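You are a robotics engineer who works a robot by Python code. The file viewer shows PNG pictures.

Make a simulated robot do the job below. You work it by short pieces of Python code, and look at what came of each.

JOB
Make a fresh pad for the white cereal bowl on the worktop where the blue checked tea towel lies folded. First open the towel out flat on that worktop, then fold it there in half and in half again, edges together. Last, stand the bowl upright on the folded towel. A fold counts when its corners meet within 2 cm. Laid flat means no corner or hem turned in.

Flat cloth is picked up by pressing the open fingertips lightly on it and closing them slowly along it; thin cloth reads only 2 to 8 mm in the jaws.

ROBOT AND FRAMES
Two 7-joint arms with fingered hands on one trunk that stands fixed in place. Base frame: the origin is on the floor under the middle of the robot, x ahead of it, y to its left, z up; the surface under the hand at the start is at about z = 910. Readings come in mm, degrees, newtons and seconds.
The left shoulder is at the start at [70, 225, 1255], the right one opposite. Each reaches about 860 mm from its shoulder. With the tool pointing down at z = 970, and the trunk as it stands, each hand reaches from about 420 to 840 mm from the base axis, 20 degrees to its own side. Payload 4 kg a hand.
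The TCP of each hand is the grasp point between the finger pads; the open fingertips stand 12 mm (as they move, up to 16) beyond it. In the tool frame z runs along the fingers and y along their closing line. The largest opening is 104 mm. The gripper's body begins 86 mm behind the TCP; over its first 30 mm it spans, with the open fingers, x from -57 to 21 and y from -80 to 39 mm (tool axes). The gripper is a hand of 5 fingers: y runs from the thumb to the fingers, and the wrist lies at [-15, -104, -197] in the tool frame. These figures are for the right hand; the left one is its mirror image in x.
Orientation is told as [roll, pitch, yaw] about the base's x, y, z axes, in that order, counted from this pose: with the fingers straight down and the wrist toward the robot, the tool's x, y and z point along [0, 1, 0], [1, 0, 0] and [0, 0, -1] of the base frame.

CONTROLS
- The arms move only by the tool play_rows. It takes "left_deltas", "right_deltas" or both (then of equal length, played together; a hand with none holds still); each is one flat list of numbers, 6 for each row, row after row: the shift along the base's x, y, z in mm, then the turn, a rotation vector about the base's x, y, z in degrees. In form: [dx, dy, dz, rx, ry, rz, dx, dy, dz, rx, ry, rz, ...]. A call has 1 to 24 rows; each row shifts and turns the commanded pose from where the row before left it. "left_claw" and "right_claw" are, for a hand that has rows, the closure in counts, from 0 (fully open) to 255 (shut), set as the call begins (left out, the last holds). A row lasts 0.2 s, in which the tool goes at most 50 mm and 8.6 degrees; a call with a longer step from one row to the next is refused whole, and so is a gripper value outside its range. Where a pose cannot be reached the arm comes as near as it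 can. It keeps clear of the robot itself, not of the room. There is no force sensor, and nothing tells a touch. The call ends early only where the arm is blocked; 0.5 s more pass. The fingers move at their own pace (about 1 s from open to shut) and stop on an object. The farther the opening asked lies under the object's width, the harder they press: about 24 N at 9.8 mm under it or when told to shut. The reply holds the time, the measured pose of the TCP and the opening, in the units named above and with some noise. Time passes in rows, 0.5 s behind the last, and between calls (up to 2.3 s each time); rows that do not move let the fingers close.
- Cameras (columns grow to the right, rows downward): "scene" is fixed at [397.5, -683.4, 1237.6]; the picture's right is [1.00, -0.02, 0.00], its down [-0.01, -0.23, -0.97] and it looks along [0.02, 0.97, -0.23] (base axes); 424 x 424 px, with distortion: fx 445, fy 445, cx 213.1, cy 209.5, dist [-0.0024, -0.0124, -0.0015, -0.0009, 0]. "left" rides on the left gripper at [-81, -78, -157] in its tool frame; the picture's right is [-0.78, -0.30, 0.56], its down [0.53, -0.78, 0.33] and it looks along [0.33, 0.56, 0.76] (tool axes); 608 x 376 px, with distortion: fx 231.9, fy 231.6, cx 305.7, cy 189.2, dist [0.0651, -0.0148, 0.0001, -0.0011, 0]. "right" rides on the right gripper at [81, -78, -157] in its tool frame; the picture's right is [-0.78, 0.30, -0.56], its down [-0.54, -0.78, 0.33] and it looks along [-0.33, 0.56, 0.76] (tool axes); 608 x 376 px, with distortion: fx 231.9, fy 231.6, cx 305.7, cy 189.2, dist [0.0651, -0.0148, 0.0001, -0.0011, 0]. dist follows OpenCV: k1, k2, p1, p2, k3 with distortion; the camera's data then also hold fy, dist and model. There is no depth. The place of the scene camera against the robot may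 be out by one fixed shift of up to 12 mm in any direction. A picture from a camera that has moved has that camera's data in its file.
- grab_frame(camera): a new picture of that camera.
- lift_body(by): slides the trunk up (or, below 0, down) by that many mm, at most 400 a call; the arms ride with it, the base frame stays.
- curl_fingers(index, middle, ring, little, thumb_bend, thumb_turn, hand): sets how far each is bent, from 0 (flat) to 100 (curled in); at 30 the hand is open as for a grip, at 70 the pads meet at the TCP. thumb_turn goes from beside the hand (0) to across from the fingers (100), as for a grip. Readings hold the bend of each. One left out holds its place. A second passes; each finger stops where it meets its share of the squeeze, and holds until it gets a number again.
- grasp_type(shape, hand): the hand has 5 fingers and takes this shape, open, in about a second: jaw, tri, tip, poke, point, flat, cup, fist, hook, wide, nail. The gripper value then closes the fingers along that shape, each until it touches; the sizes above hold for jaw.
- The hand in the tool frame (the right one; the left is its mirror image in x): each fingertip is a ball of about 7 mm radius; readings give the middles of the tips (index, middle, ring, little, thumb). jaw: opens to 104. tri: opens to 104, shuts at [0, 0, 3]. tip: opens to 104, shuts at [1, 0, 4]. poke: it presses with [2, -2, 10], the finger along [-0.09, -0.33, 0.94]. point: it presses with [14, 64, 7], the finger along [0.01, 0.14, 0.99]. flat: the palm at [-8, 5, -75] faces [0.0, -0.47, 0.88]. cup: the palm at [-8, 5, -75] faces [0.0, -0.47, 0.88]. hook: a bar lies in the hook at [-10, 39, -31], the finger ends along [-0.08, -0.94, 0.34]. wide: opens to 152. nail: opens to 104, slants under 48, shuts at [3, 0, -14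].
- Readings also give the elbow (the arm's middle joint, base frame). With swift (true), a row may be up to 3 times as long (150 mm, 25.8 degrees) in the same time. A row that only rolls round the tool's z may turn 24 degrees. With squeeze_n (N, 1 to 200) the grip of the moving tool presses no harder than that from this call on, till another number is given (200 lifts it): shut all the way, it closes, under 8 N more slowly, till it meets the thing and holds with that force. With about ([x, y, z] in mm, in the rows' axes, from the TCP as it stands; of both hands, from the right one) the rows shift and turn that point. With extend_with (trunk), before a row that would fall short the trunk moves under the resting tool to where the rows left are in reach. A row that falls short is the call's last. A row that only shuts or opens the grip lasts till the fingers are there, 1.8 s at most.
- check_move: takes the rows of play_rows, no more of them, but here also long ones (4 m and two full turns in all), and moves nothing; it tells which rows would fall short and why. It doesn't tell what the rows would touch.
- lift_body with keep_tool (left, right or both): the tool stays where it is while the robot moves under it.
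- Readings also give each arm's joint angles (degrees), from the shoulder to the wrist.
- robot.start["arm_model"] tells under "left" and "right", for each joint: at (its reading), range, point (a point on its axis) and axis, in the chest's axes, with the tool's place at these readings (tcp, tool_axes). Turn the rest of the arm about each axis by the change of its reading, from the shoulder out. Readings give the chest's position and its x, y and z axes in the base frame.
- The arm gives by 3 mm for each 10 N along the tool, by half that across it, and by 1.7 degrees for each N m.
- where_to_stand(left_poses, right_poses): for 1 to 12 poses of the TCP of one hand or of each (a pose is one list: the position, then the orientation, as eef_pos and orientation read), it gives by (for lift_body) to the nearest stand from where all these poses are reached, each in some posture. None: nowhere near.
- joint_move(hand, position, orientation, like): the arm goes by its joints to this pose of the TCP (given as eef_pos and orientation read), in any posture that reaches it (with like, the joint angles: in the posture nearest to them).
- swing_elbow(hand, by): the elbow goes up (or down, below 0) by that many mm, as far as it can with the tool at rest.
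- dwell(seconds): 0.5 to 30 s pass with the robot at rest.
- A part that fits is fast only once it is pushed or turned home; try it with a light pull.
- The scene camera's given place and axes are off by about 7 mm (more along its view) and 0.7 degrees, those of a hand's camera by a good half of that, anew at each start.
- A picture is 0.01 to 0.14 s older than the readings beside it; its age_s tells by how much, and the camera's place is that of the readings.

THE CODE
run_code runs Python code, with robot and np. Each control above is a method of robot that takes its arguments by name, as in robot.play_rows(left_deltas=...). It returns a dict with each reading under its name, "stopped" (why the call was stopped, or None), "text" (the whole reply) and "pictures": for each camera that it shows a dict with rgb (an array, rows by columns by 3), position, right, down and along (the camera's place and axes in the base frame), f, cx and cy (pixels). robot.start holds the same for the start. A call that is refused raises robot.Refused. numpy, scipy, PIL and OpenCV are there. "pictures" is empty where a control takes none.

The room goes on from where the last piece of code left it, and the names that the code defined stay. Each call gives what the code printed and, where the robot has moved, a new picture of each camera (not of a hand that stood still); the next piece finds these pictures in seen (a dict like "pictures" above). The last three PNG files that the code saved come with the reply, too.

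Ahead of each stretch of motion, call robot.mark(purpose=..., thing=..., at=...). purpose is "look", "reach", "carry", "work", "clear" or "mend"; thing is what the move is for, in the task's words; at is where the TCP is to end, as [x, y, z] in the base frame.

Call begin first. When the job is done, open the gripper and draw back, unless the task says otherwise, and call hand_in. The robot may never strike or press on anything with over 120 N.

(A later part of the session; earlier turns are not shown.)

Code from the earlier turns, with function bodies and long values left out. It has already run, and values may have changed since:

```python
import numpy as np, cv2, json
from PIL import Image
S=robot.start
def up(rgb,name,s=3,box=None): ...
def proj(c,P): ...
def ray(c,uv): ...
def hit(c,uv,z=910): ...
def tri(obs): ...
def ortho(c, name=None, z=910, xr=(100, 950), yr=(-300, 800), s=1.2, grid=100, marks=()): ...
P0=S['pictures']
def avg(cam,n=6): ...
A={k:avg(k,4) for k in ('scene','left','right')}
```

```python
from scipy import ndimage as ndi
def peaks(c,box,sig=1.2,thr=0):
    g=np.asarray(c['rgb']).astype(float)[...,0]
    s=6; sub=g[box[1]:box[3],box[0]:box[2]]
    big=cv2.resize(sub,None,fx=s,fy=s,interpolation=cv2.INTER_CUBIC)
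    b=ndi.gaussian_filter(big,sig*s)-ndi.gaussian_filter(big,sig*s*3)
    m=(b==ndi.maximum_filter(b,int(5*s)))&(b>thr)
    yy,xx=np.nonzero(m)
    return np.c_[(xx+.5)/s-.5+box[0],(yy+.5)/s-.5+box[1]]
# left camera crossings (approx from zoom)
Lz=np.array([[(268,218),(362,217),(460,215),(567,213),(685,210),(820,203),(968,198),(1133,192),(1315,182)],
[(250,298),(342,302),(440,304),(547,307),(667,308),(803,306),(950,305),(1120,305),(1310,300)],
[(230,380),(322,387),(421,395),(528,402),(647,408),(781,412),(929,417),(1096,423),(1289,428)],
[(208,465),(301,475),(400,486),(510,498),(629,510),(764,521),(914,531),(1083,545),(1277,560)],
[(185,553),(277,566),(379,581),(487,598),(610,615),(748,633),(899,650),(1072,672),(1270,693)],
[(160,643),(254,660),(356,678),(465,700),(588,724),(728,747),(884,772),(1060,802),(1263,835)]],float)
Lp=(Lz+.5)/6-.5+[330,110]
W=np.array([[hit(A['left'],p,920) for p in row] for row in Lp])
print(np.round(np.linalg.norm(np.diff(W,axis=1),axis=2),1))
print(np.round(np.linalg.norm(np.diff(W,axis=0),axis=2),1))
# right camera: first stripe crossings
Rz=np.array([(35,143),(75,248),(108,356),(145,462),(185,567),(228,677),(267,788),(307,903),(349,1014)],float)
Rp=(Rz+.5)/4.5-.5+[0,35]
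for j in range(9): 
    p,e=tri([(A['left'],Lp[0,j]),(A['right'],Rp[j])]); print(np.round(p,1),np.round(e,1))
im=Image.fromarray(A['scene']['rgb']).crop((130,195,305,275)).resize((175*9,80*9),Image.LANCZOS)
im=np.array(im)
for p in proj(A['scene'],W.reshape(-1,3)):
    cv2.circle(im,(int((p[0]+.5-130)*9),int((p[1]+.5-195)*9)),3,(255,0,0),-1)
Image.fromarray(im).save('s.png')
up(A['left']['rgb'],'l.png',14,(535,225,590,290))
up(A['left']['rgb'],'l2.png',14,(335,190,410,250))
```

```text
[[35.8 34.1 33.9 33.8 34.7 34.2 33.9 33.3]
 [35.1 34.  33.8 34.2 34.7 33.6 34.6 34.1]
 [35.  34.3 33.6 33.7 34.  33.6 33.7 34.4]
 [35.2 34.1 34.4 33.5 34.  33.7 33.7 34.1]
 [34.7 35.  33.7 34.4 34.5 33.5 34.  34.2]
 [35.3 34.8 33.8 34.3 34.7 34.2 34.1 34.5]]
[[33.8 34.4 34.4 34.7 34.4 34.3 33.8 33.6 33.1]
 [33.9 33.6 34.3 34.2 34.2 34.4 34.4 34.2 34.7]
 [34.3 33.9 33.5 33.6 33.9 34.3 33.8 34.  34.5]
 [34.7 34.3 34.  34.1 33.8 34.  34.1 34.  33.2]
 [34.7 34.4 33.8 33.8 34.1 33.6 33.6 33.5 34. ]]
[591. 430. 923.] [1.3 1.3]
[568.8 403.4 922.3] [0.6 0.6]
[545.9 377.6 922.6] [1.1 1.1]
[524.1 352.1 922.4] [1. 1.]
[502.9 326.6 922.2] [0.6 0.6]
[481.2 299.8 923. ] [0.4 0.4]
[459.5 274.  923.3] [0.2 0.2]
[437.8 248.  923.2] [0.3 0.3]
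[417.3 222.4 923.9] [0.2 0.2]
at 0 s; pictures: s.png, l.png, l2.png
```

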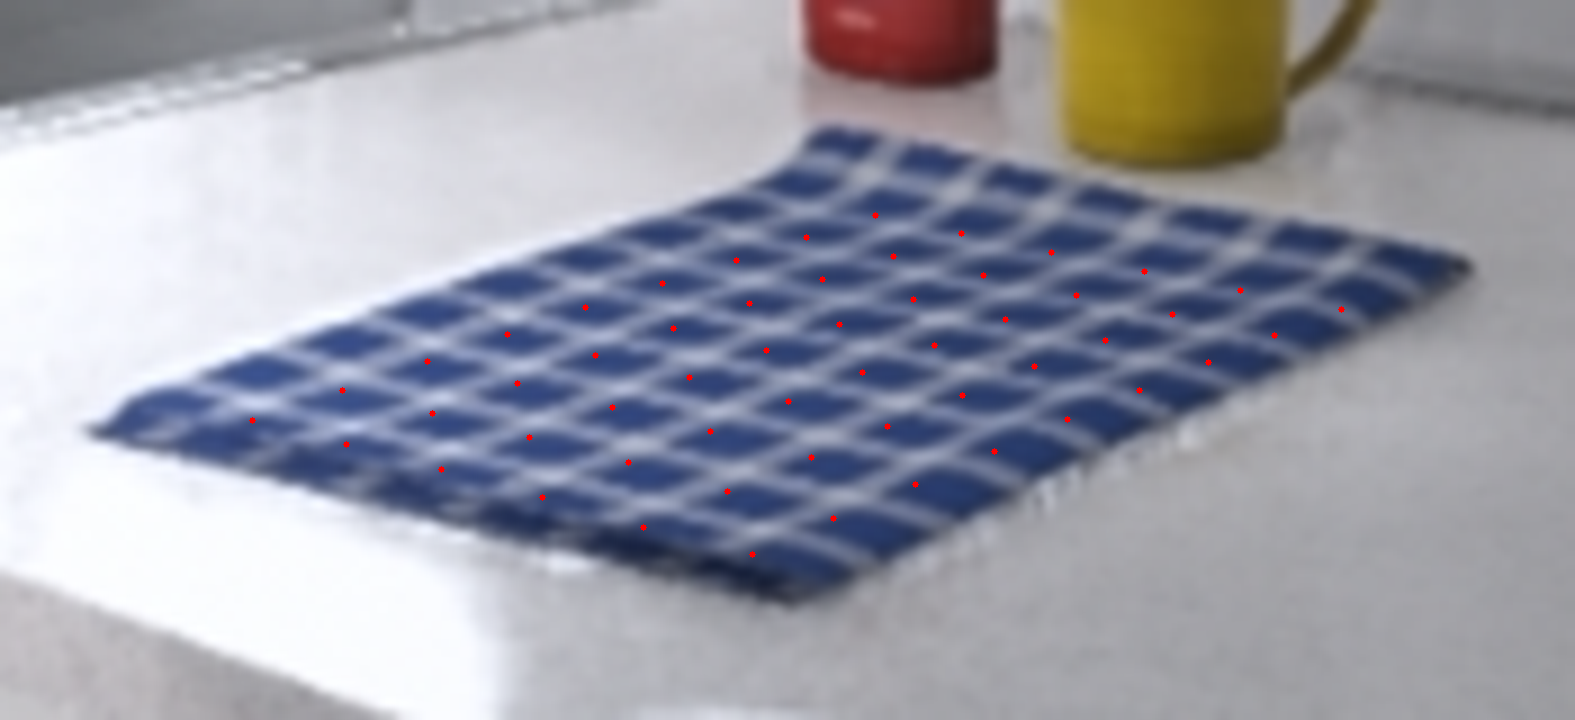

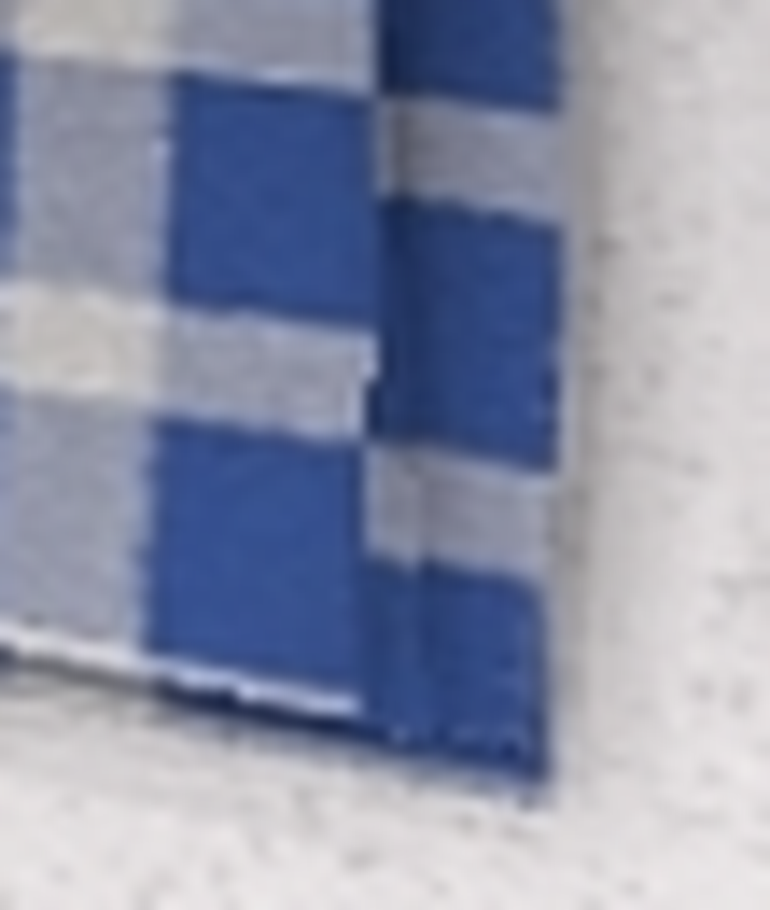

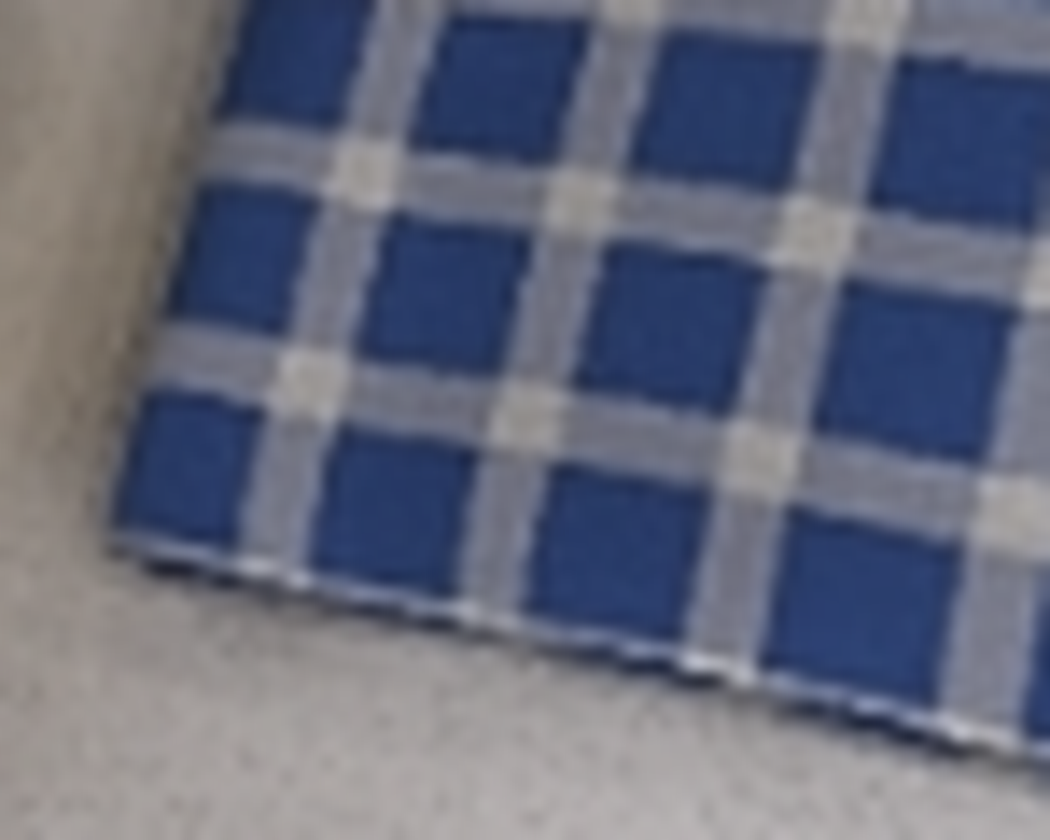

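```python
R=A['right'];L=A['left'];Sc=A['scene']
fe=[hit(R,(np.array(p)+.5)/2.5-.5) for p in [(205,938),(330,873),(480,797),(620,728),(755,660)]]
print(np.round(fe,1))
fe=np.array(fe); d=fe[0]-fe[-1]; print(np.degrees(np.arctan2(d[1],d[0]))-90)
re=[hit(R,(np.array(p)+.5)/2.5-.5) for p in [(757,655),(720,540),(685,430),(600,205),(545,35)]]
print(np.round(re,1)); d=re[-1]-re[0];print(np.degrees(np.arctan2(d[1],d[0])))
TH=np.radians(45)
eV=np.array([np.cos(TH),np.sin(TH),0]);eU=np.array([-np.sin(TH),np.cos(TH),0]);eZ=np.array([0,0,1.])
def B(u,v,z): return u*eU+v*eV+z*eZ
def C(p): p=np.asarray(p);return np.stack([p@eU,p@eV,p[...,2]],-1)
def orthoC(c,name=None,z=910,ur=(-500,600),vr=(250,1000),s=1.3,grid=100,marks=(),lines=()):
    H=int((vr[1]-vr[0])*s);W=int((ur[1]-ur[0])*s)
    V=vr[1]-(np.arange(H)+.5)/s;U=ur[1]-(np.arange(W)+.5)/s
    VV,UU=np.meshgrid(V,U,indexing='ij')
    P=UU[...,None]*eU+VV[...,None]*eV+z*eZ
    uv=proj(c,P).astype(np.float32)
    im=cv2.remap(np.asarray(c['rgb']).astype(np.uint8),uv[...,0],uv[...,1],cv2.INTER_CUBIC)
    px=lambda m:(int((ur[1]-m[0])*s),int((vr[1]-m[1])*s))
    if grid:
        ov=im.copy()
        vs=range(int(np.ceil(vr[0]/grid))*grid,vr[1],grid);us=range(int(np.ceil(ur[0]/grid))*grid,ur[1],grid)
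        for x in vs: r=int((vr[1]-x)*s);cv2.line(ov,(0,r),(W,r),(255,60,0),1)
        for y in us: q=int((ur[1]-y)*s);cv2.line(ov,(q,0),(q,H),(255,60,0),1)
        im=cv2.addWeighted(im,.55,ov,.45,0)
        for x in vs: cv2.putText(im,str(x),(2,int((vr[1]-x)*s)-2),0,.45,(255,0,0),1)
        for y in us: cv2.putText(im,str(y),(int((ur[1]-y)*s)+2,12),0,.45,(255,0,0),1)
    for m in marks: cv2.circle(im,px(m),4,(0,255,0),1)
    for l in lines: cv2.polylines(im,[np.array([px(m) for m in l],np.int32)],True,(0,200,0),1)
    if name: Image.fromarray(im).save(name)
    return im
for k in A: orthoC(A[k],k+'_o.png')
```

```text
[[319.1 143.4 910. ]
 [351.  112.7 910. ]
 [399.4  64.4 910. ]
 [460.6   2.1 910. ]
 [545.7 -82.2 910. ]]
45.11930142393223
[[550.1 -82.6 910. ]
 [621.9 -13.9 910. ]
 [696.5  56.2 910. ]
 [853.1 221.3 910. ]
 [988.6 348.6 910. ]]
44.515693354260605
at 0 s; pictures: scene_o.png, left_o.png, right_o.png
```

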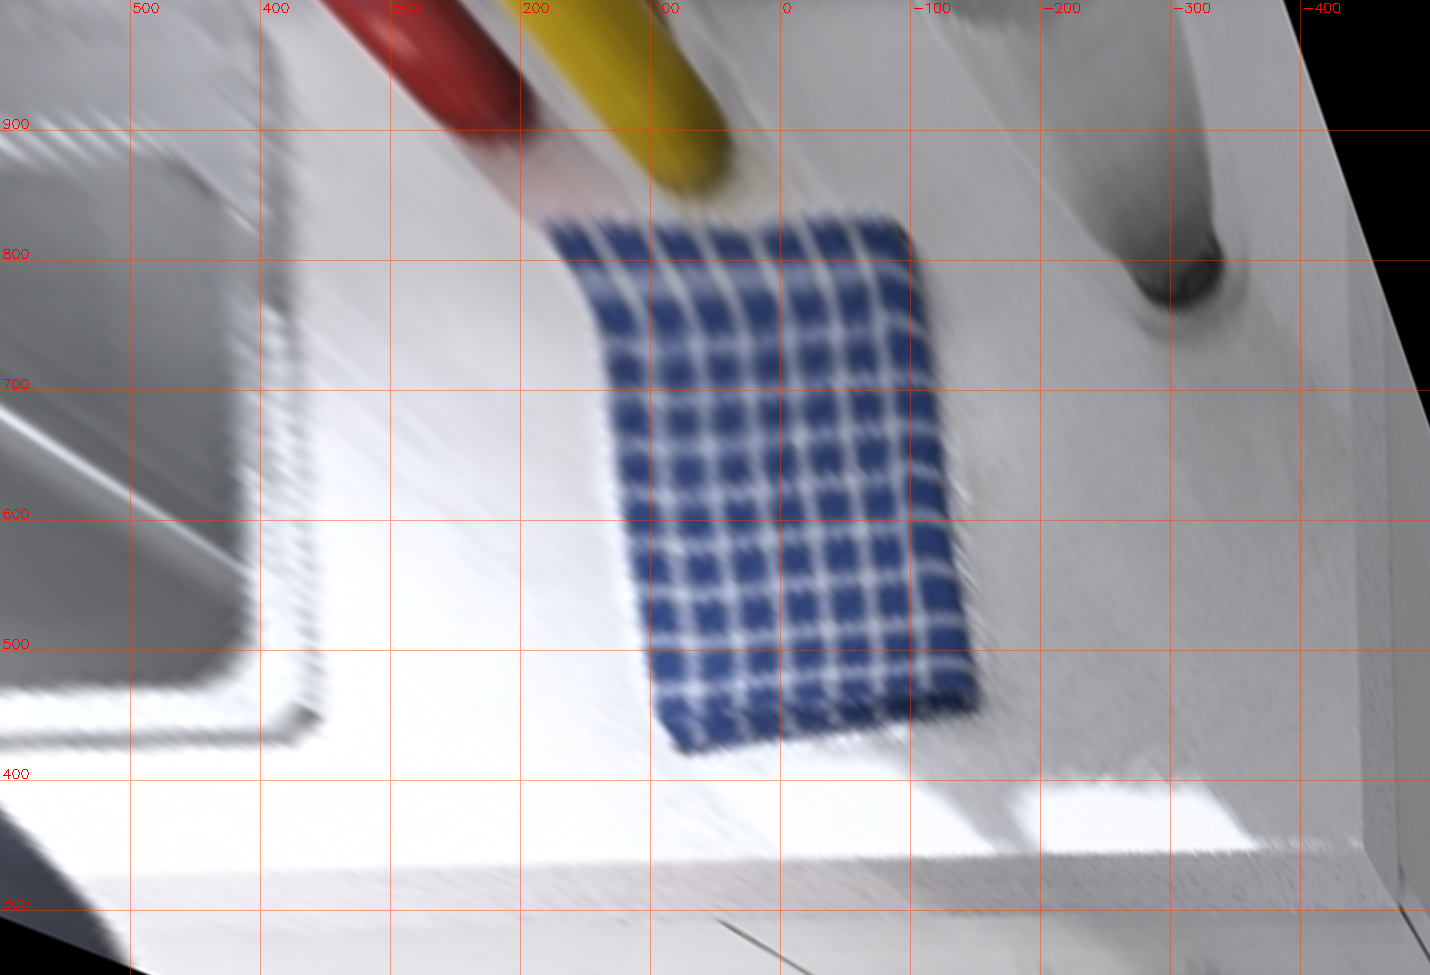

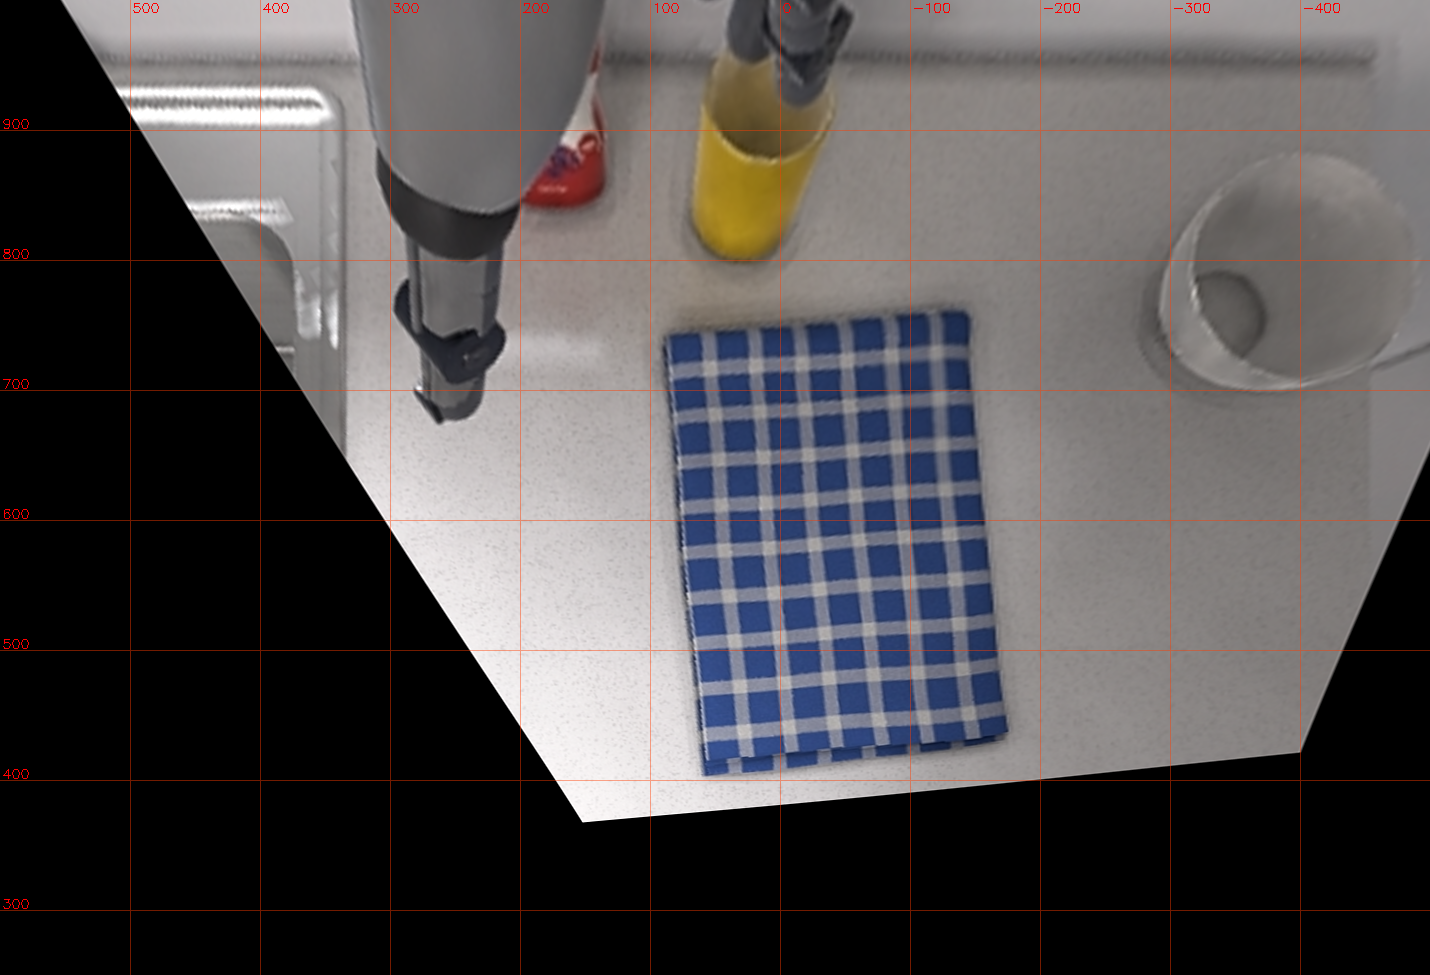

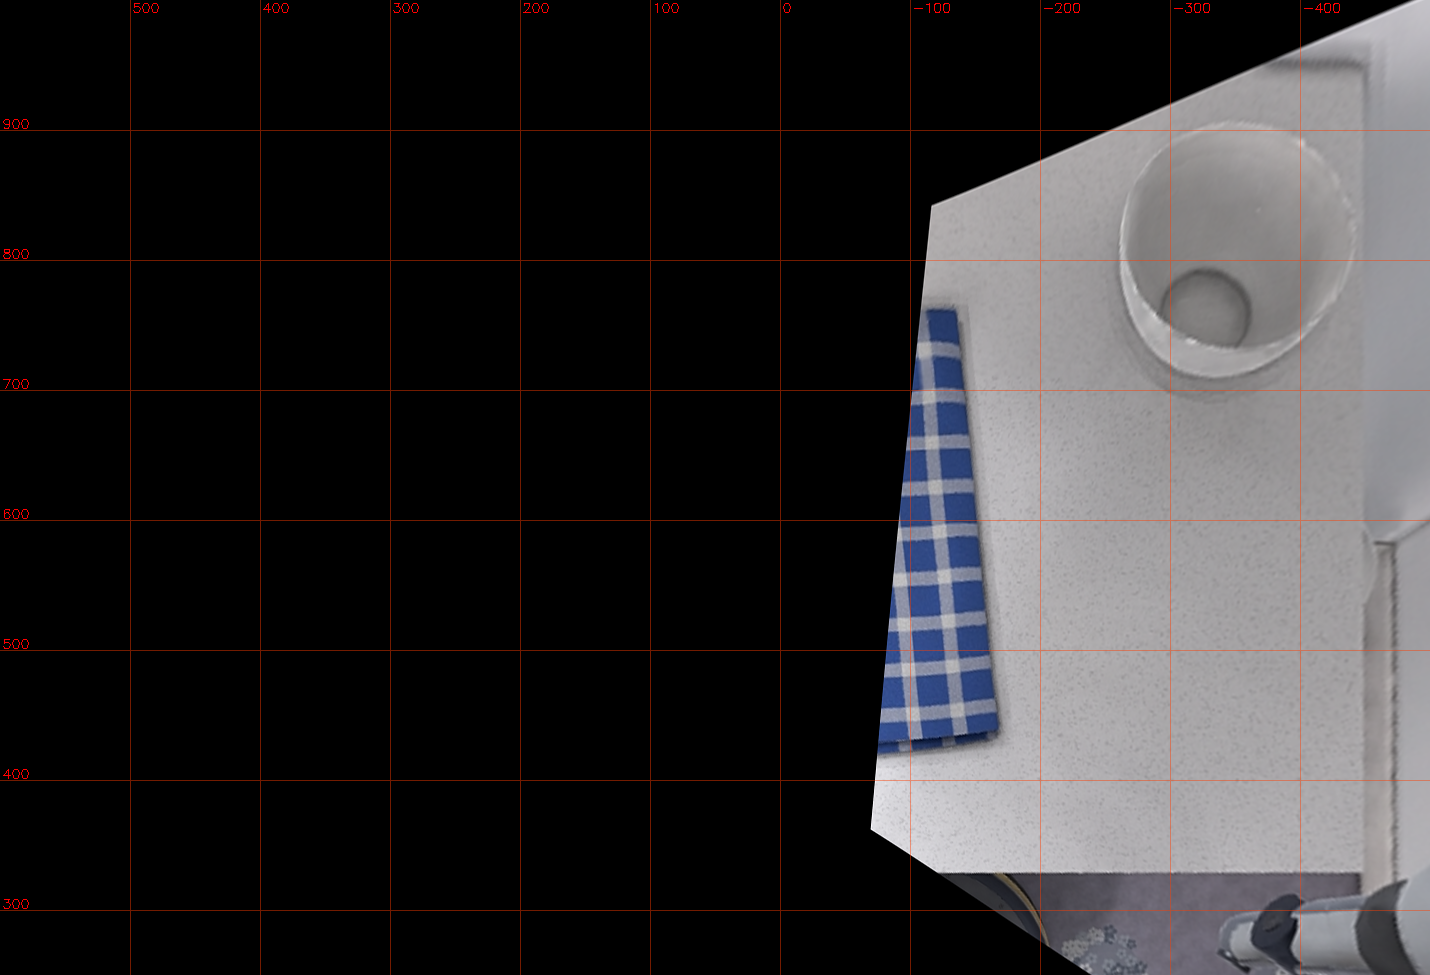

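```python
up(R['rgb'],'r.png',9,(120,0,250,110))
up(L['rgb'],'l.png',11,(340,10,440,100))
up(Sc['rgb'],'s.png',8,(235,165,410,260))
```

```text
at 0 s; pictures: r.png, l.png, s.png
```

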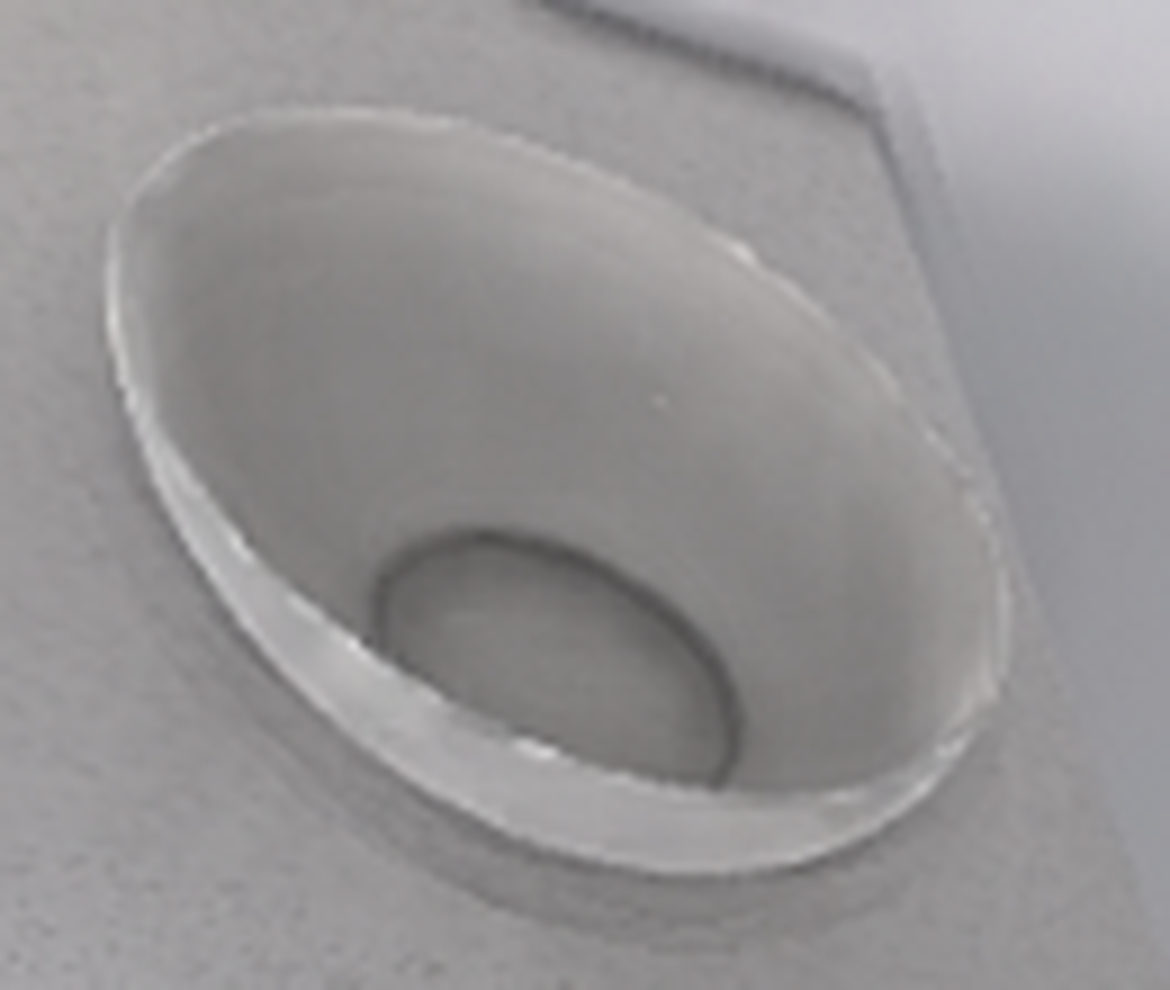

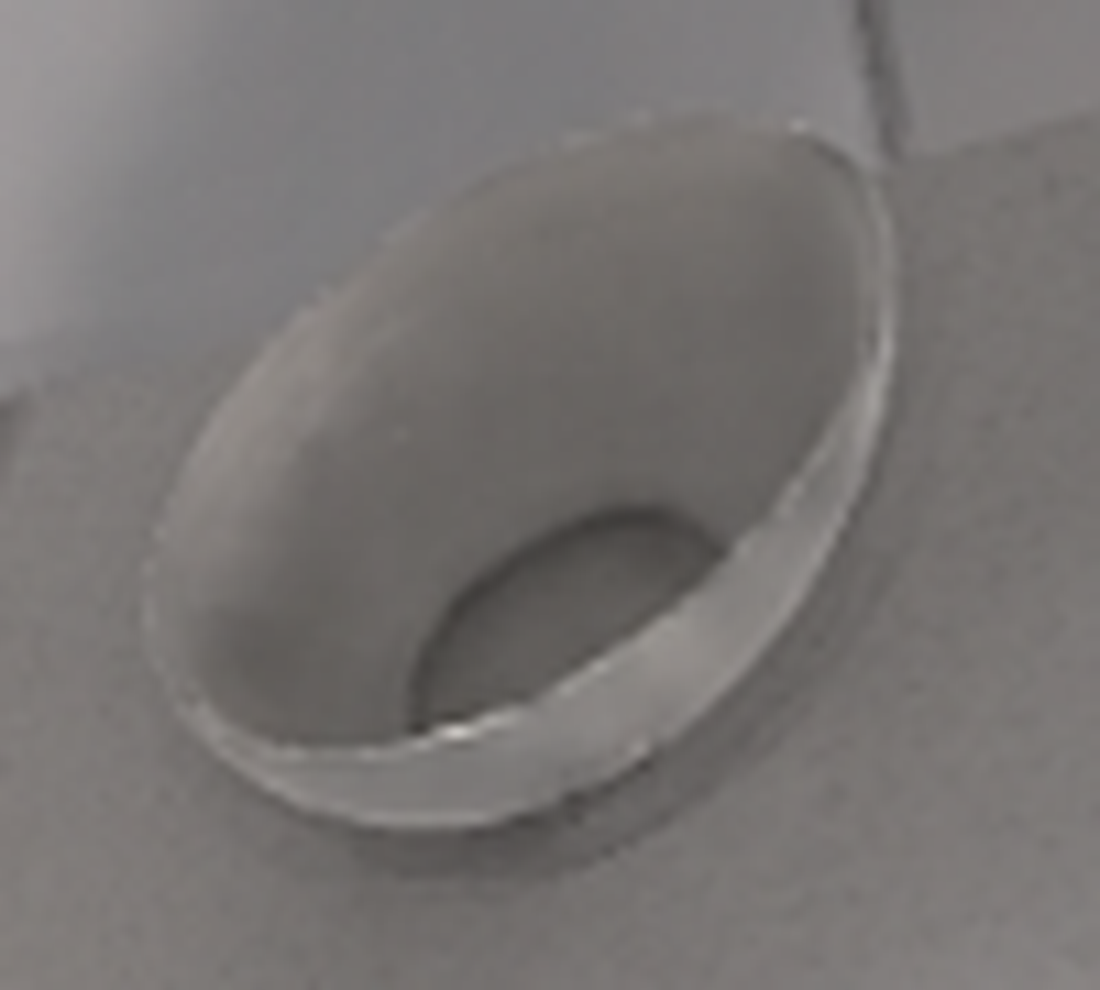

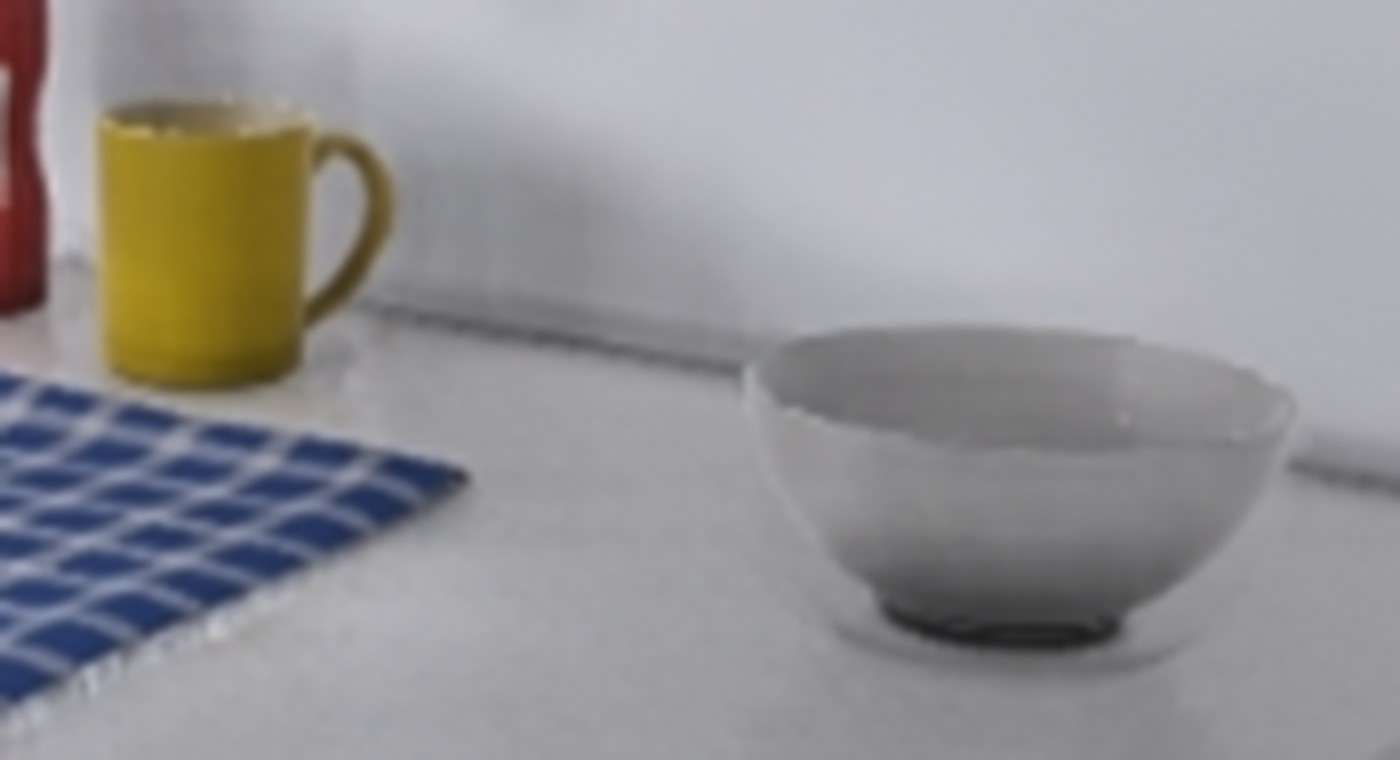

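```python
from scipy.optimize import least_squares
from scipy.spatial.transform import Rotation as Rot
unz=lambda p,s,o:(np.array(p,float)+.5)/s-.5+np.array(o)
rr=unz([(112,280),(135,195),(230,125),(370,112),(560,155),(740,250),(930,435),(1005,600),(985,700),(840,797),(700,790),(540,748),(360,642),(240,548),(140,410)],9,(120,0))
ll=unz([(148,590),(190,710),(290,750),(455,735),(570,688),(680,610),(790,505),(880,350),(880,190),(800,127),(700,115),(570,140),(400,235),(230,410)],11,(340,10))
ss=unz([(748,378),(790,412),(930,440),(1100,450),(1240,436),(1296,408),(1250,373),(1130,340),(950,325),(800,338)],8,(235,165))
def res(x,obs):
    return np.concatenate([[np.linalg.norm(hit(c,p,x[2])[:2]-x[:2])-x[3] for p in pts] for c,pts in obs])
o=least_squares(res,[760,300,975,77],args=([(R,rr),(L,ll)],));print(o.x,np.std(o.fun),C(o.x[:3]))
bowl0=o.x.copy()
o2=least_squares(lambda x:res(np.r_[x[:3],bowl0[3]],[(Sc,ss)]),[760,300,975]);print(o2.x,np.std(o2.fun))
# kinematics
AM=S['arm_model']
def fk(hand,q,chest=np.array([0,0,1255.])):
    m=AM[hand];Rm=np.eye(3);t=np.zeros(3);pts=[]
    for i in range(7):
        p=np.array(m['point'][i]);a=np.array(m['axis'][i]);a=a/np.linalg.norm(a)
        pts.append(Rm@p+t)
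        Ri=Rot.from_rotvec(a*np.radians(q[i]-m['at'][i])).as_matrix()
        t=Rm@(p-Ri@p)+t;Rm=Rm@Ri
    return Rm@np.array(m['tcp'])+t+chest,Rm@np.array(m['tool_axes']).T,np.array(pts)+chest
R0=np.array([[0,1,0],[1,0,0],[0,0,-1.]]).T
def Rof(rpy): return Rot.from_euler('xyz',rpy,degrees=True).as_matrix()@R0
def rpyof(Rm): return Rot.from_matrix(Rm@R0.T).as_euler('xyz',degrees=True)
def ori(yaw,fwd=0,roll=0):
    # yaw: base heading of thumb->fingers; fwd: fingers lean along the heading; roll about heading
    return (Rot.from_euler('z',yaw,degrees=True)*Rot.from_euler('x',roll,degrees=True)*Rot.from_euler('y',-fwd,degrees=True)).as_matrix()@R0
print(ori(0,30)[:,2], rpyof(ori(20,30)))
for h in AM:
    p=np.array(AM[h]['point']);print(h,np.linalg.norm(p[3]-p[1]),np.linalg.norm(p[5]-p[3]))
for t in [(-310,700,950,40),(-310,720,950,40),(-310,620,925,0),(-310,600,925,0),(-310,650,925,15)]:
    p=B(*t[:3]);yaw=np.degrees(np.arctan2(p[1]+225,p[0]-70))
    print(t,round(yaw),robot.where_to_stand(right_poses=[list(p)+list(rpyof(ori(yaw,t[3])))]))
```

```text
[753.20167033 298.61456509 984.22367698  72.84808581] 1.2062743454070541 [-321.44162476  743.74639263  984.22367698]
[ 375.89239918 -752.96978649 1237.6       ] 0.0
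[ 0.5        0.        -0.8660254] [  0. -30.  20.]
left 330.61790635112305 310.6188178459251
right 330.6422840472767 310.6652217419903
(-310, 700, 950, 40) 38 {'stopped': None, 'text': 'by: None', 'by': None, 'pictures': {}}
(-310, 720, 950, 40) 38 {'stopped': None, 'text': 'by: None', 'by': None, 'pictures': {}}
(-310, 620, 925, 0) 37 {'stopped': None, 'text': 'by: None', 'by': None, 'pictures': {}}
(-310, 600, 925, 0) 37 {'stopped': None, 'text': 'by: None', 'by': None, 'pictures': {}}
(-310, 650, 925, 15) 37 {'stopped': None, 'text': 'by: None', 'by': None, 'pictures': {}}
at 0 s; pictures: scene
```

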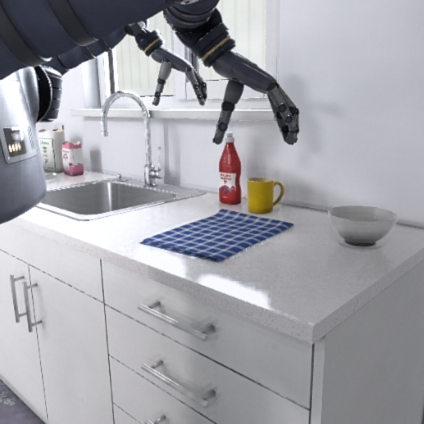

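```python
ST={'r':S}
def pose(h,r=None):
    r=r or ST['r'];return np.array(r[h+'_eef_pos'],float),Rof(r[h+'_orientation'])
def delta(p0,R0_,p1,R1): return list(p1-p0)+list(np.degrees(Rot.from_matrix(R1@R0_.T).as_rotvec()))
def chk(h,poses):
    p,Rm=pose(h);rows=[]
    for p1,R1 in poses: rows+=delta(p,Rm,np.array(p1,float),R1);p,Rm=np.array(p1,float),R1
    try: return robot.check_move(**{h+'_deltas':[float(x) for x in rows]})['text']
    except robot.Refused as e: return 'REF '+str(e)
for t in [(-310,400,925,0),(-310,500,925,0),(-310,550,925,0),(-310,580,925,0),(-310,620,925,0),(-310,620,930,20),(-310,660,950,40),(-310,700,950,40)]:
    p=B(*t[:3]);yaw=np.degrees(np.arctan2(p[1]+225,p[0]-70))
    print(t,round(yaw),robot.where_to_stand(right_poses=[list(p)+list(rpyof(ori(yaw,t[3])))])['by'],chk('right',[(p,ori(yaw,t[3]))]))
```

```text
(-310, 400, 925, 0) 34 0.0 every row is in reach
right fingertips at the last pose, as now bent (base frame): [[547.0, 99.0, 922.0], [557.0, 86.0, 921.0], [566.0, 72.0, 925.0], [573.0, 58.0, 944.0], [453.0, 29.0, 923.0]]
(-310, 500, 925, 0) 36 -100.0 every row is in reach
right fingertips at the last pose, as now bent (base frame): [[616.0, 172.0, 922.0], [627.0, 158.0, 921.0], [637.0, 145.0, 925.0], [644.0, 131.0, 944.0], [525.0, 99.0, 923.0]]
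(-310, 550, 925, 0) 36 -100.0 every row is in reach
right fingertips at the last pose, as now bent (base frame): [[651.0, 207.0, 922.0], [662.0, 194.0, 921.0], [672.0, 181.0, 925.0], [679.0, 167.0, 944.0], [560.0, 133.0, 923.0]]
(-310, 580, 925, 0) 37 -100.0 every row is in reach
right fingertips at the last pose, as now bent (base frame): [[672.0, 229.0, 922.0], [683.0, 216.0, 921.0], [693.0, 202.0, 925.0], [700.0, 189.0, 944.0], [582.0, 154.0, 923.0]]
(-310, 620, 925, 0) 37 None right hand would fall short: row 1 (row 1: the arm would meet the robot's body; short by 17.0 mm and 2.0 degrees; no clear posture reaches the last pose from here; it does with the tool turned by [18.0, -24.0, 0.0] degrees about the base axes; with extend_with the robot looks for a place from which the rows are in reach)
right fingertips at the last pose, as now bent (base frame): [[700.0, 258.0, 922.0], [711.0, 245.0, 921.0], [721.0, 231.0, 925.0], [729.0, 218.0, 944.0], [610.0, 182.0, 923.0]]
(-310, 620, 930, 20) 37 -100.0 every row is in reach
right fingertips at the last pose, as now bent (base frame): [[698.0, 256.0, 947.0], [709.0, 243.0, 947.0], [718.0, 229.0, 950.0], [721.0, 212.0, 968.0], [614.0, 185.0, 908.0]]
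(-310, 660, 950, 40) 37 -200.0 right hand would fall short: row 1 (row 1: joint 5 at its end (1 is at the shoulder); short by 75.0 mm and 12.0 degrees; another posture of the arm reaches the last pose; with extend_with the robot looks for a place from which the rows are in reach)
right fingertips at the last pose, as now bent (base frame): [[719.0, 279.0, 985.0], [730.0, 266.0, 985.0], [739.0, 251.0, 988.0], [737.0, 231.0, 1001.0], [651.0, 219.0, 911.0]]
(-310, 700, 950, 40) 38 None right hand would fall short: row 1 (row 1: the arm would meet the robot's body; short by 77.0 mm and 11.0 degrees; the last pose is in reach with the trunk moved by -100.0 mm; with extend_with the robot looks for a place from which the rows are in reach)
right fingertips at the last pose, as now bent (base frame): [[747.0, 308.0, 985.0], [758.0, 295.0, 985.0], [767.0, 280.0, 988.0], [765.0, 260.0, 1002.0], [679.0, 247.0, 911.0]]
at 0 s; pictures: scene
```

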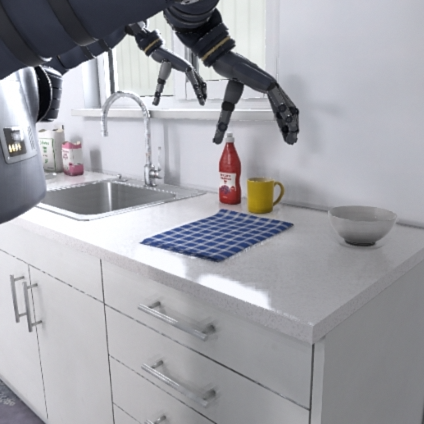

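```python
import time,re
t0=time.time()
def code(s):
    if s.startswith('every'): return ' ok  '
    m=re.search(r'short by ([\d.]+) mm',s)
    tag='B' if 'body' in s else ('J'+re.search(r'joint (\d)',s).group(1) if re.search(r'joint (\d)',s) else 'r')
    alt='p' if 'another posture' in s else ('t' if 'trunk moved' in s else '')
    return (tag+alt+(str(int(float(m.group(1)))) if m else '?')).ljust(5)
for yaw in (45,):
  print('right yaw',yaw)
  for v in (650,600,550,450,350):
    print(v,[code(chk('right',[(B(u,v,1000),ori(yaw)),(B(u,v,922),ori(yaw))])) for u in (100,0,-100,-200,-300,-400)])
  print('left yaw',yaw)
  for v in (780,700,600,500,420,350):
    print(v,[code(chk('left',[(B(u,v,1000),ori(yaw)),(B(u,v,922),ori(yaw))])) for u in (320,200,100,0,-100,-200,-320)])
print(time.time()-t0)
```

```text
right yaw 45
650 ['B279 ', 'B191 ', 'B114 ', 'B59  ', 'B38  ', 'J756 ']
600 ['B247 ', 'B151 ', 'B63  ', 'B78  ', ' ok  ', 'J7t23']
550 ['B215 ', 'B112 ', 'B14  ', ' ok  ', ' ok  ', 'J7p22']
450 ['B167 ', 'B43  ', ' ok  ', ' ok  ', ' ok  ', ' ok  ']
350 ['B144 ', ' ok  ', ' ok  ', ' ok  ', ' ok  ', ' ok  ']
left yaw 45
780 [' ok  ', ' ok  ', ' ok  ', ' ok  ', ' ok  ', ' ok  ', ' ok  ']
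700 [' ok  ', ' ok  ', ' ok  ', ' ok  ', ' ok  ', ' ok  ', ' ok  ']
600 [' ok  ', ' ok  ', ' ok  ', ' ok  ', ' ok  ', ' ok  ', ' ok  ']
500 ['J2p109', 'J4p62', 'J4t92', 'J4p105', ' ok  ', ' ok  ', 'rp79 ']
420 ['J2p153', 'J4t147', 'J4t158', 'J4t179', 'J4p204', 'J4p205', 'rp106']
350 ['J2p193', 'J4t204', 'J4t211', 'J4t230', 'J4p261', 'J4p293', 'rt37 ']
21.753753900527954
at 0 s; pictures: scene
```

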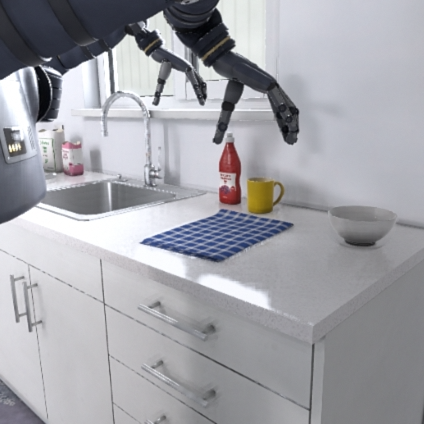

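```python
from scipy.interpolate import CubicSpline, PchipInterpolator
from scipy.spatial.transform import RotationSpline, Slerp
CMD={h:(np.array(S[h+'_eef_pos'],float),Rof(S[h+'_orientation'])) for h in('left','right')}
def dense(keys,w=None,N=400):
    P=np.array([k[0] for k in keys],float);Rs=Rot.from_matrix(np.array([k[1] for k in keys]))
    if w is None:
        w=[max(np.linalg.norm(P[i+1]-P[i]),5.5*np.degrees((Rs[i+1]*Rs[i].inv()).magnitude()),1e-3) for i in range(len(P)-1)]
    t=np.r_[0,np.cumsum(w)];t=t/t[-1];s=np.linspace(0,1,N)
    return s,PchipInterpolator(t,P,axis=0)(s),Slerp(t,Rs)(np.clip(s,0,1))
def plan(paths,step=40,rot=7.5,n=None,ease=(True,True),start=None):
    # paths: {hand:[(p,R),...]} ; same number of keys when both
    st=start or CMD
    keys={h:[st[h]]+[(np.array(p,float),Rm) for p,Rm in v] for h,v in paths.items()}
    w=None
    if len(keys)==2 and len(keys['left'])==len(keys['right']):
        w=[max(max(np.linalg.norm(k[i+1][0]-k[i][0]),5.5*np.degrees(Rot.from_matrix(k[i+1][1]@k[i][1].T).magnitude()),1e-3) for k in keys.values()) for i in range(len(keys['left'])-1)]
    D={h:dense(k,w) for h,k in keys.items()}
    cost=np.max([np.maximum(np.linalg.norm(np.diff(d[1],axis=0),axis=1)/step,np.degrees((d[2][1:]*d[2][:-1].inv()).magnitude())/rot) for d in D.values()],axis=0)+1e-9
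    cs=np.r_[0,np.cumsum(cost)];T=cs[-1]
    def prof(m):
        v=np.ones(m)
        for i in range(m):
            if ease[0]: v[i]=min(v[i],(i+.8)/2.2)
            if ease[1]: v[i]=min(v[i],(m-i-.4)/2.6)
        return v
    m=n or 1
    while prof(m).sum()<T: m+=1
    v=prof(m);tt=np.cumsum(v)/v.sum()*T
    out={}
    for h,(s,P,Rs) in D.items():
        si=np.clip(np.interp(tt,cs,s),0,1);si[-1]=1
        Pi=np.stack([np.interp(si,s,P[:,k]) for k in range(3)],1);Ri=Slerp(s,Rs)(si).as_matrix()
        out[h]=list(zip(Pi,Ri))
    return out
def rows_of(h,poses,st=None):
    p,Rm=(st or CMD)[h];rows=[]
    for p1,R1 in poses: rows+=delta(p,Rm,p1,R1);p,Rm=p1,R1
    return [float(x) for x in rows]
def check(pl,every=1):
    kw={}
    for h,v in pl.items():
        e=max(every,int(np.ceil(len(v)/24)));vv=v[::-1][::e][::-1]
        kw[h+'_deltas']=rows_of(h,vv)
    try: return robot.check_move(**kw)['text']
    except robot.Refused as e: return 'REF '+str(e)
def show(r=None,hands=('left','right')):
    r=r or ST['r']
    print('t',r['t'],'stopped',r['stopped'],'chest',r['chest position'])
    for h in hands:
        p,Rm=pose(h,r)
        print(h,'uvz',np.round(C(p),1),'rpy',r[h+'_orientation'],'err(uvz)',np.round(C(p-CMD[h][0]),1),'open',r[h+'_opening'],'bend',r[h+'_bend'],'\n   q',r[h+'_joint angles'],'elbow uvz',np.round(C(np.array(r[h+'_elbow']))))
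def tips(h,r=None):
    r=r or ST['r'];p,Rm=pose(h,r);return C(p+np.array(r[h+'_fingertips'])@Rm.T)
def play(pl,**kw):
    n=len(next(iter(pl.values())));k=int(np.ceil(n/24));b=np.linspace(0,n,k+1).round().astype(int)
    for i in range(k):
        a={h+'_deltas':rows_of(h,v[b[i]:b[i+1]]) for h,v in pl.items()}
        r=robot.play_rows(**a,**kw);ST['r']=r
        for h,v in pl.items(): CMD[h]=v[b[i+1]-1]
        if r['stopped']:
            print('STOPPED',r['stopped']);print(r['text'])
            for h in pl: CMD[h]=pose(h,r)
            break
    return r
def hold(hands,n=1): return {h:[CMD[h]]*n for h in hands}
bc=np.array([753.2,298.6,0]);yawB=12
hd=np.array([np.cos(np.radians(yawB)),np.sin(np.radians(yawB)),0])
Rb=ori(yawB,40)
gB=bc-hd*67.5+eZ*962
preB=gB+eZ*70-hd*35
pl=plan({'left':[(preB+eZ*60-hd*60+np.array([0,25,0]),ori(yawB,34)),(preB,Rb)]})
print(len(pl['left']),check(pl))
park=B(-165,855,0)
print(chk('left',[(preB+eZ*60-hd*60,ori(yawB,34)),(preB,Rb),(gB,Rb),(gB+eZ*25,Rb),(gB+park-bc+eZ*25,Rb),(gB+park-bc,Rb)]))
```

```text
14 every row is in reach
left fingertips at the last pose, as now bent (base frame): [[700.0, 280.0, 1066.0], [698.0, 297.0, 1066.0], [692.0, 314.0, 1070.0], [675.0, 325.0, 1082.0], [610.0, 267.0, 992.0]]
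every row is in reach
left fingertips at the last pose, as now bent (base frame): [[702.0, 477.0, 996.0], [700.0, 494.0, 996.0], [694.0, 510.0, 1000.0], [677.0, 522.0, 1012.0], [613.0, 464.0, 922.0]]
at 0 s; pictures: scene
```

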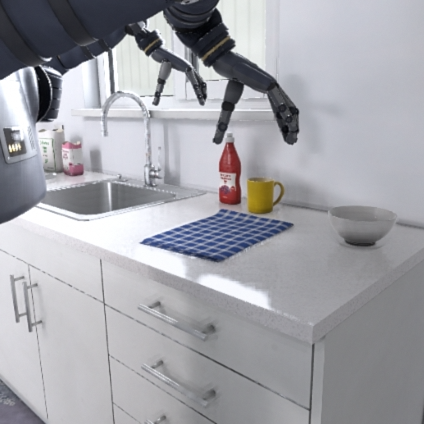

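```python
robot.mark(purpose='reach',thing='white cereal bowl',at=[float(x) for x in gB])
r=play(pl,left_claw=110);show();print(tips('left').round(1));print(r['left_fingertips'],list(r['pictures']))
```

```text
t 3.4 stopped None chest [-0.5, -0.4, 1255.6]
left uvz [-267.2  659.5 1030. ] rpy [0.0, -39.6, 12.3] err(uvz) [-1.6  1.7 -2. ] open 59.3 bend [47.0, 47.0, 47.0, 47.0, 47.0, 100.0] 
   q [48.8, 52.2, -63.0, 108.5, -9.7, -63.5, 82.5] elbow uvz [ 166.  506. 1118.]
right uvz [-288.6  391.4 1171.7] rpy [0.1, 0.0, -0.1] err(uvz) [ 0.1  0.4 -0.2] open 103.1 bend [30.0, 30.0, 30.0, 30.0, 30.0, 97.0] 
   q [109.4, 8.5, -89.0, 102.8, -107.3, 92.2, -86.2] elbow uvz [-448.   90. 1365.]
[[-288.4  682.2 1049.8]
 [-274.7  691.2 1050.4]
 [-259.5  698.5 1053.4]
 [-243.3  701.9 1064.3]
 [-252.6  636.6 1003.4]]
[[-5.6, 36.1, 4.2], [10.8, 36.7, 3.9], [27.6, 37.0, 0.2], [43.0, 39.4, -11.9], [-0.1, -37.9, 3.2]] []
at 3 s; pictures: scene, left
```

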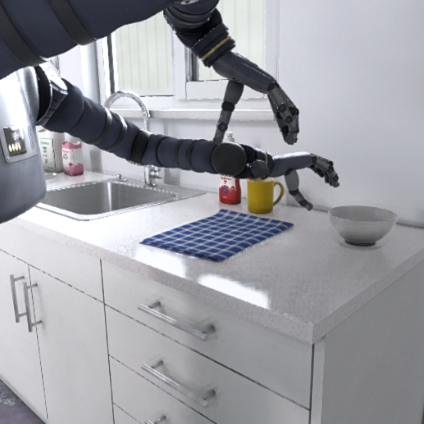

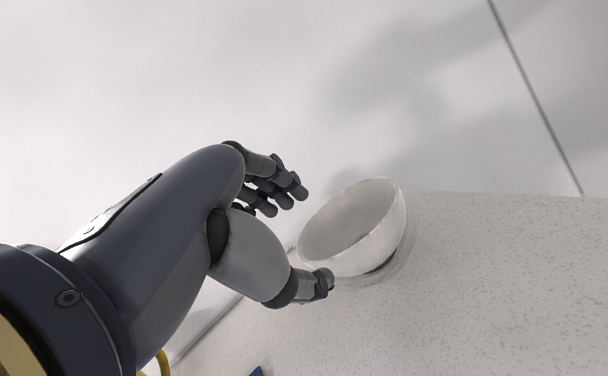

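```python
def overlay(c,name,pts=(),s=3,box=None,curves=()):
    box=box or (0,0,c['rgb'].shape[1],c['rgb'].shape[0])
    im=np.array(Image.fromarray(np.asarray(c['rgb']).astype(np.uint8)).crop(box).resize((int((box[2]-box[0])*s),int((box[3]-box[1])*s)),Image.LANCZOS))
    f=lambda p:(int((p[0]+.5-box[0])*s),int((p[1]+.5-box[1])*s))
    for P in pts: cv2.circle(im,f(proj(c,P)),3,(255,0,0),-1)
    for cu in curves:
        for P in cu: cv2.circle(im,f(proj(c,P)),1,(0,255,0),-1)
    Image.fromarray(im).save(name)
circ=lambda c,r,z:[np.array([c[0]+r*np.cos(a),c[1]+r*np.sin(a),z]) for a in np.linspace(0,2*np.pi,60)]
tb=lambda h:[B(*t) for t in tips(h)]
L1=seen['left'];S1=seen['scene']
overlay(L1,'l.png',tb('left'),7,(250,150,430,310),[circ(bc,73,984),circ(bc,32.5,910)])
overlay(S1,'s.png',tb('left')+tb('right'),6,(200,100,410,260),[circ(bc,73,984),circ(bc,32.5,910)])
```

```text
at 3 s; pictures: l.png, s.png
```

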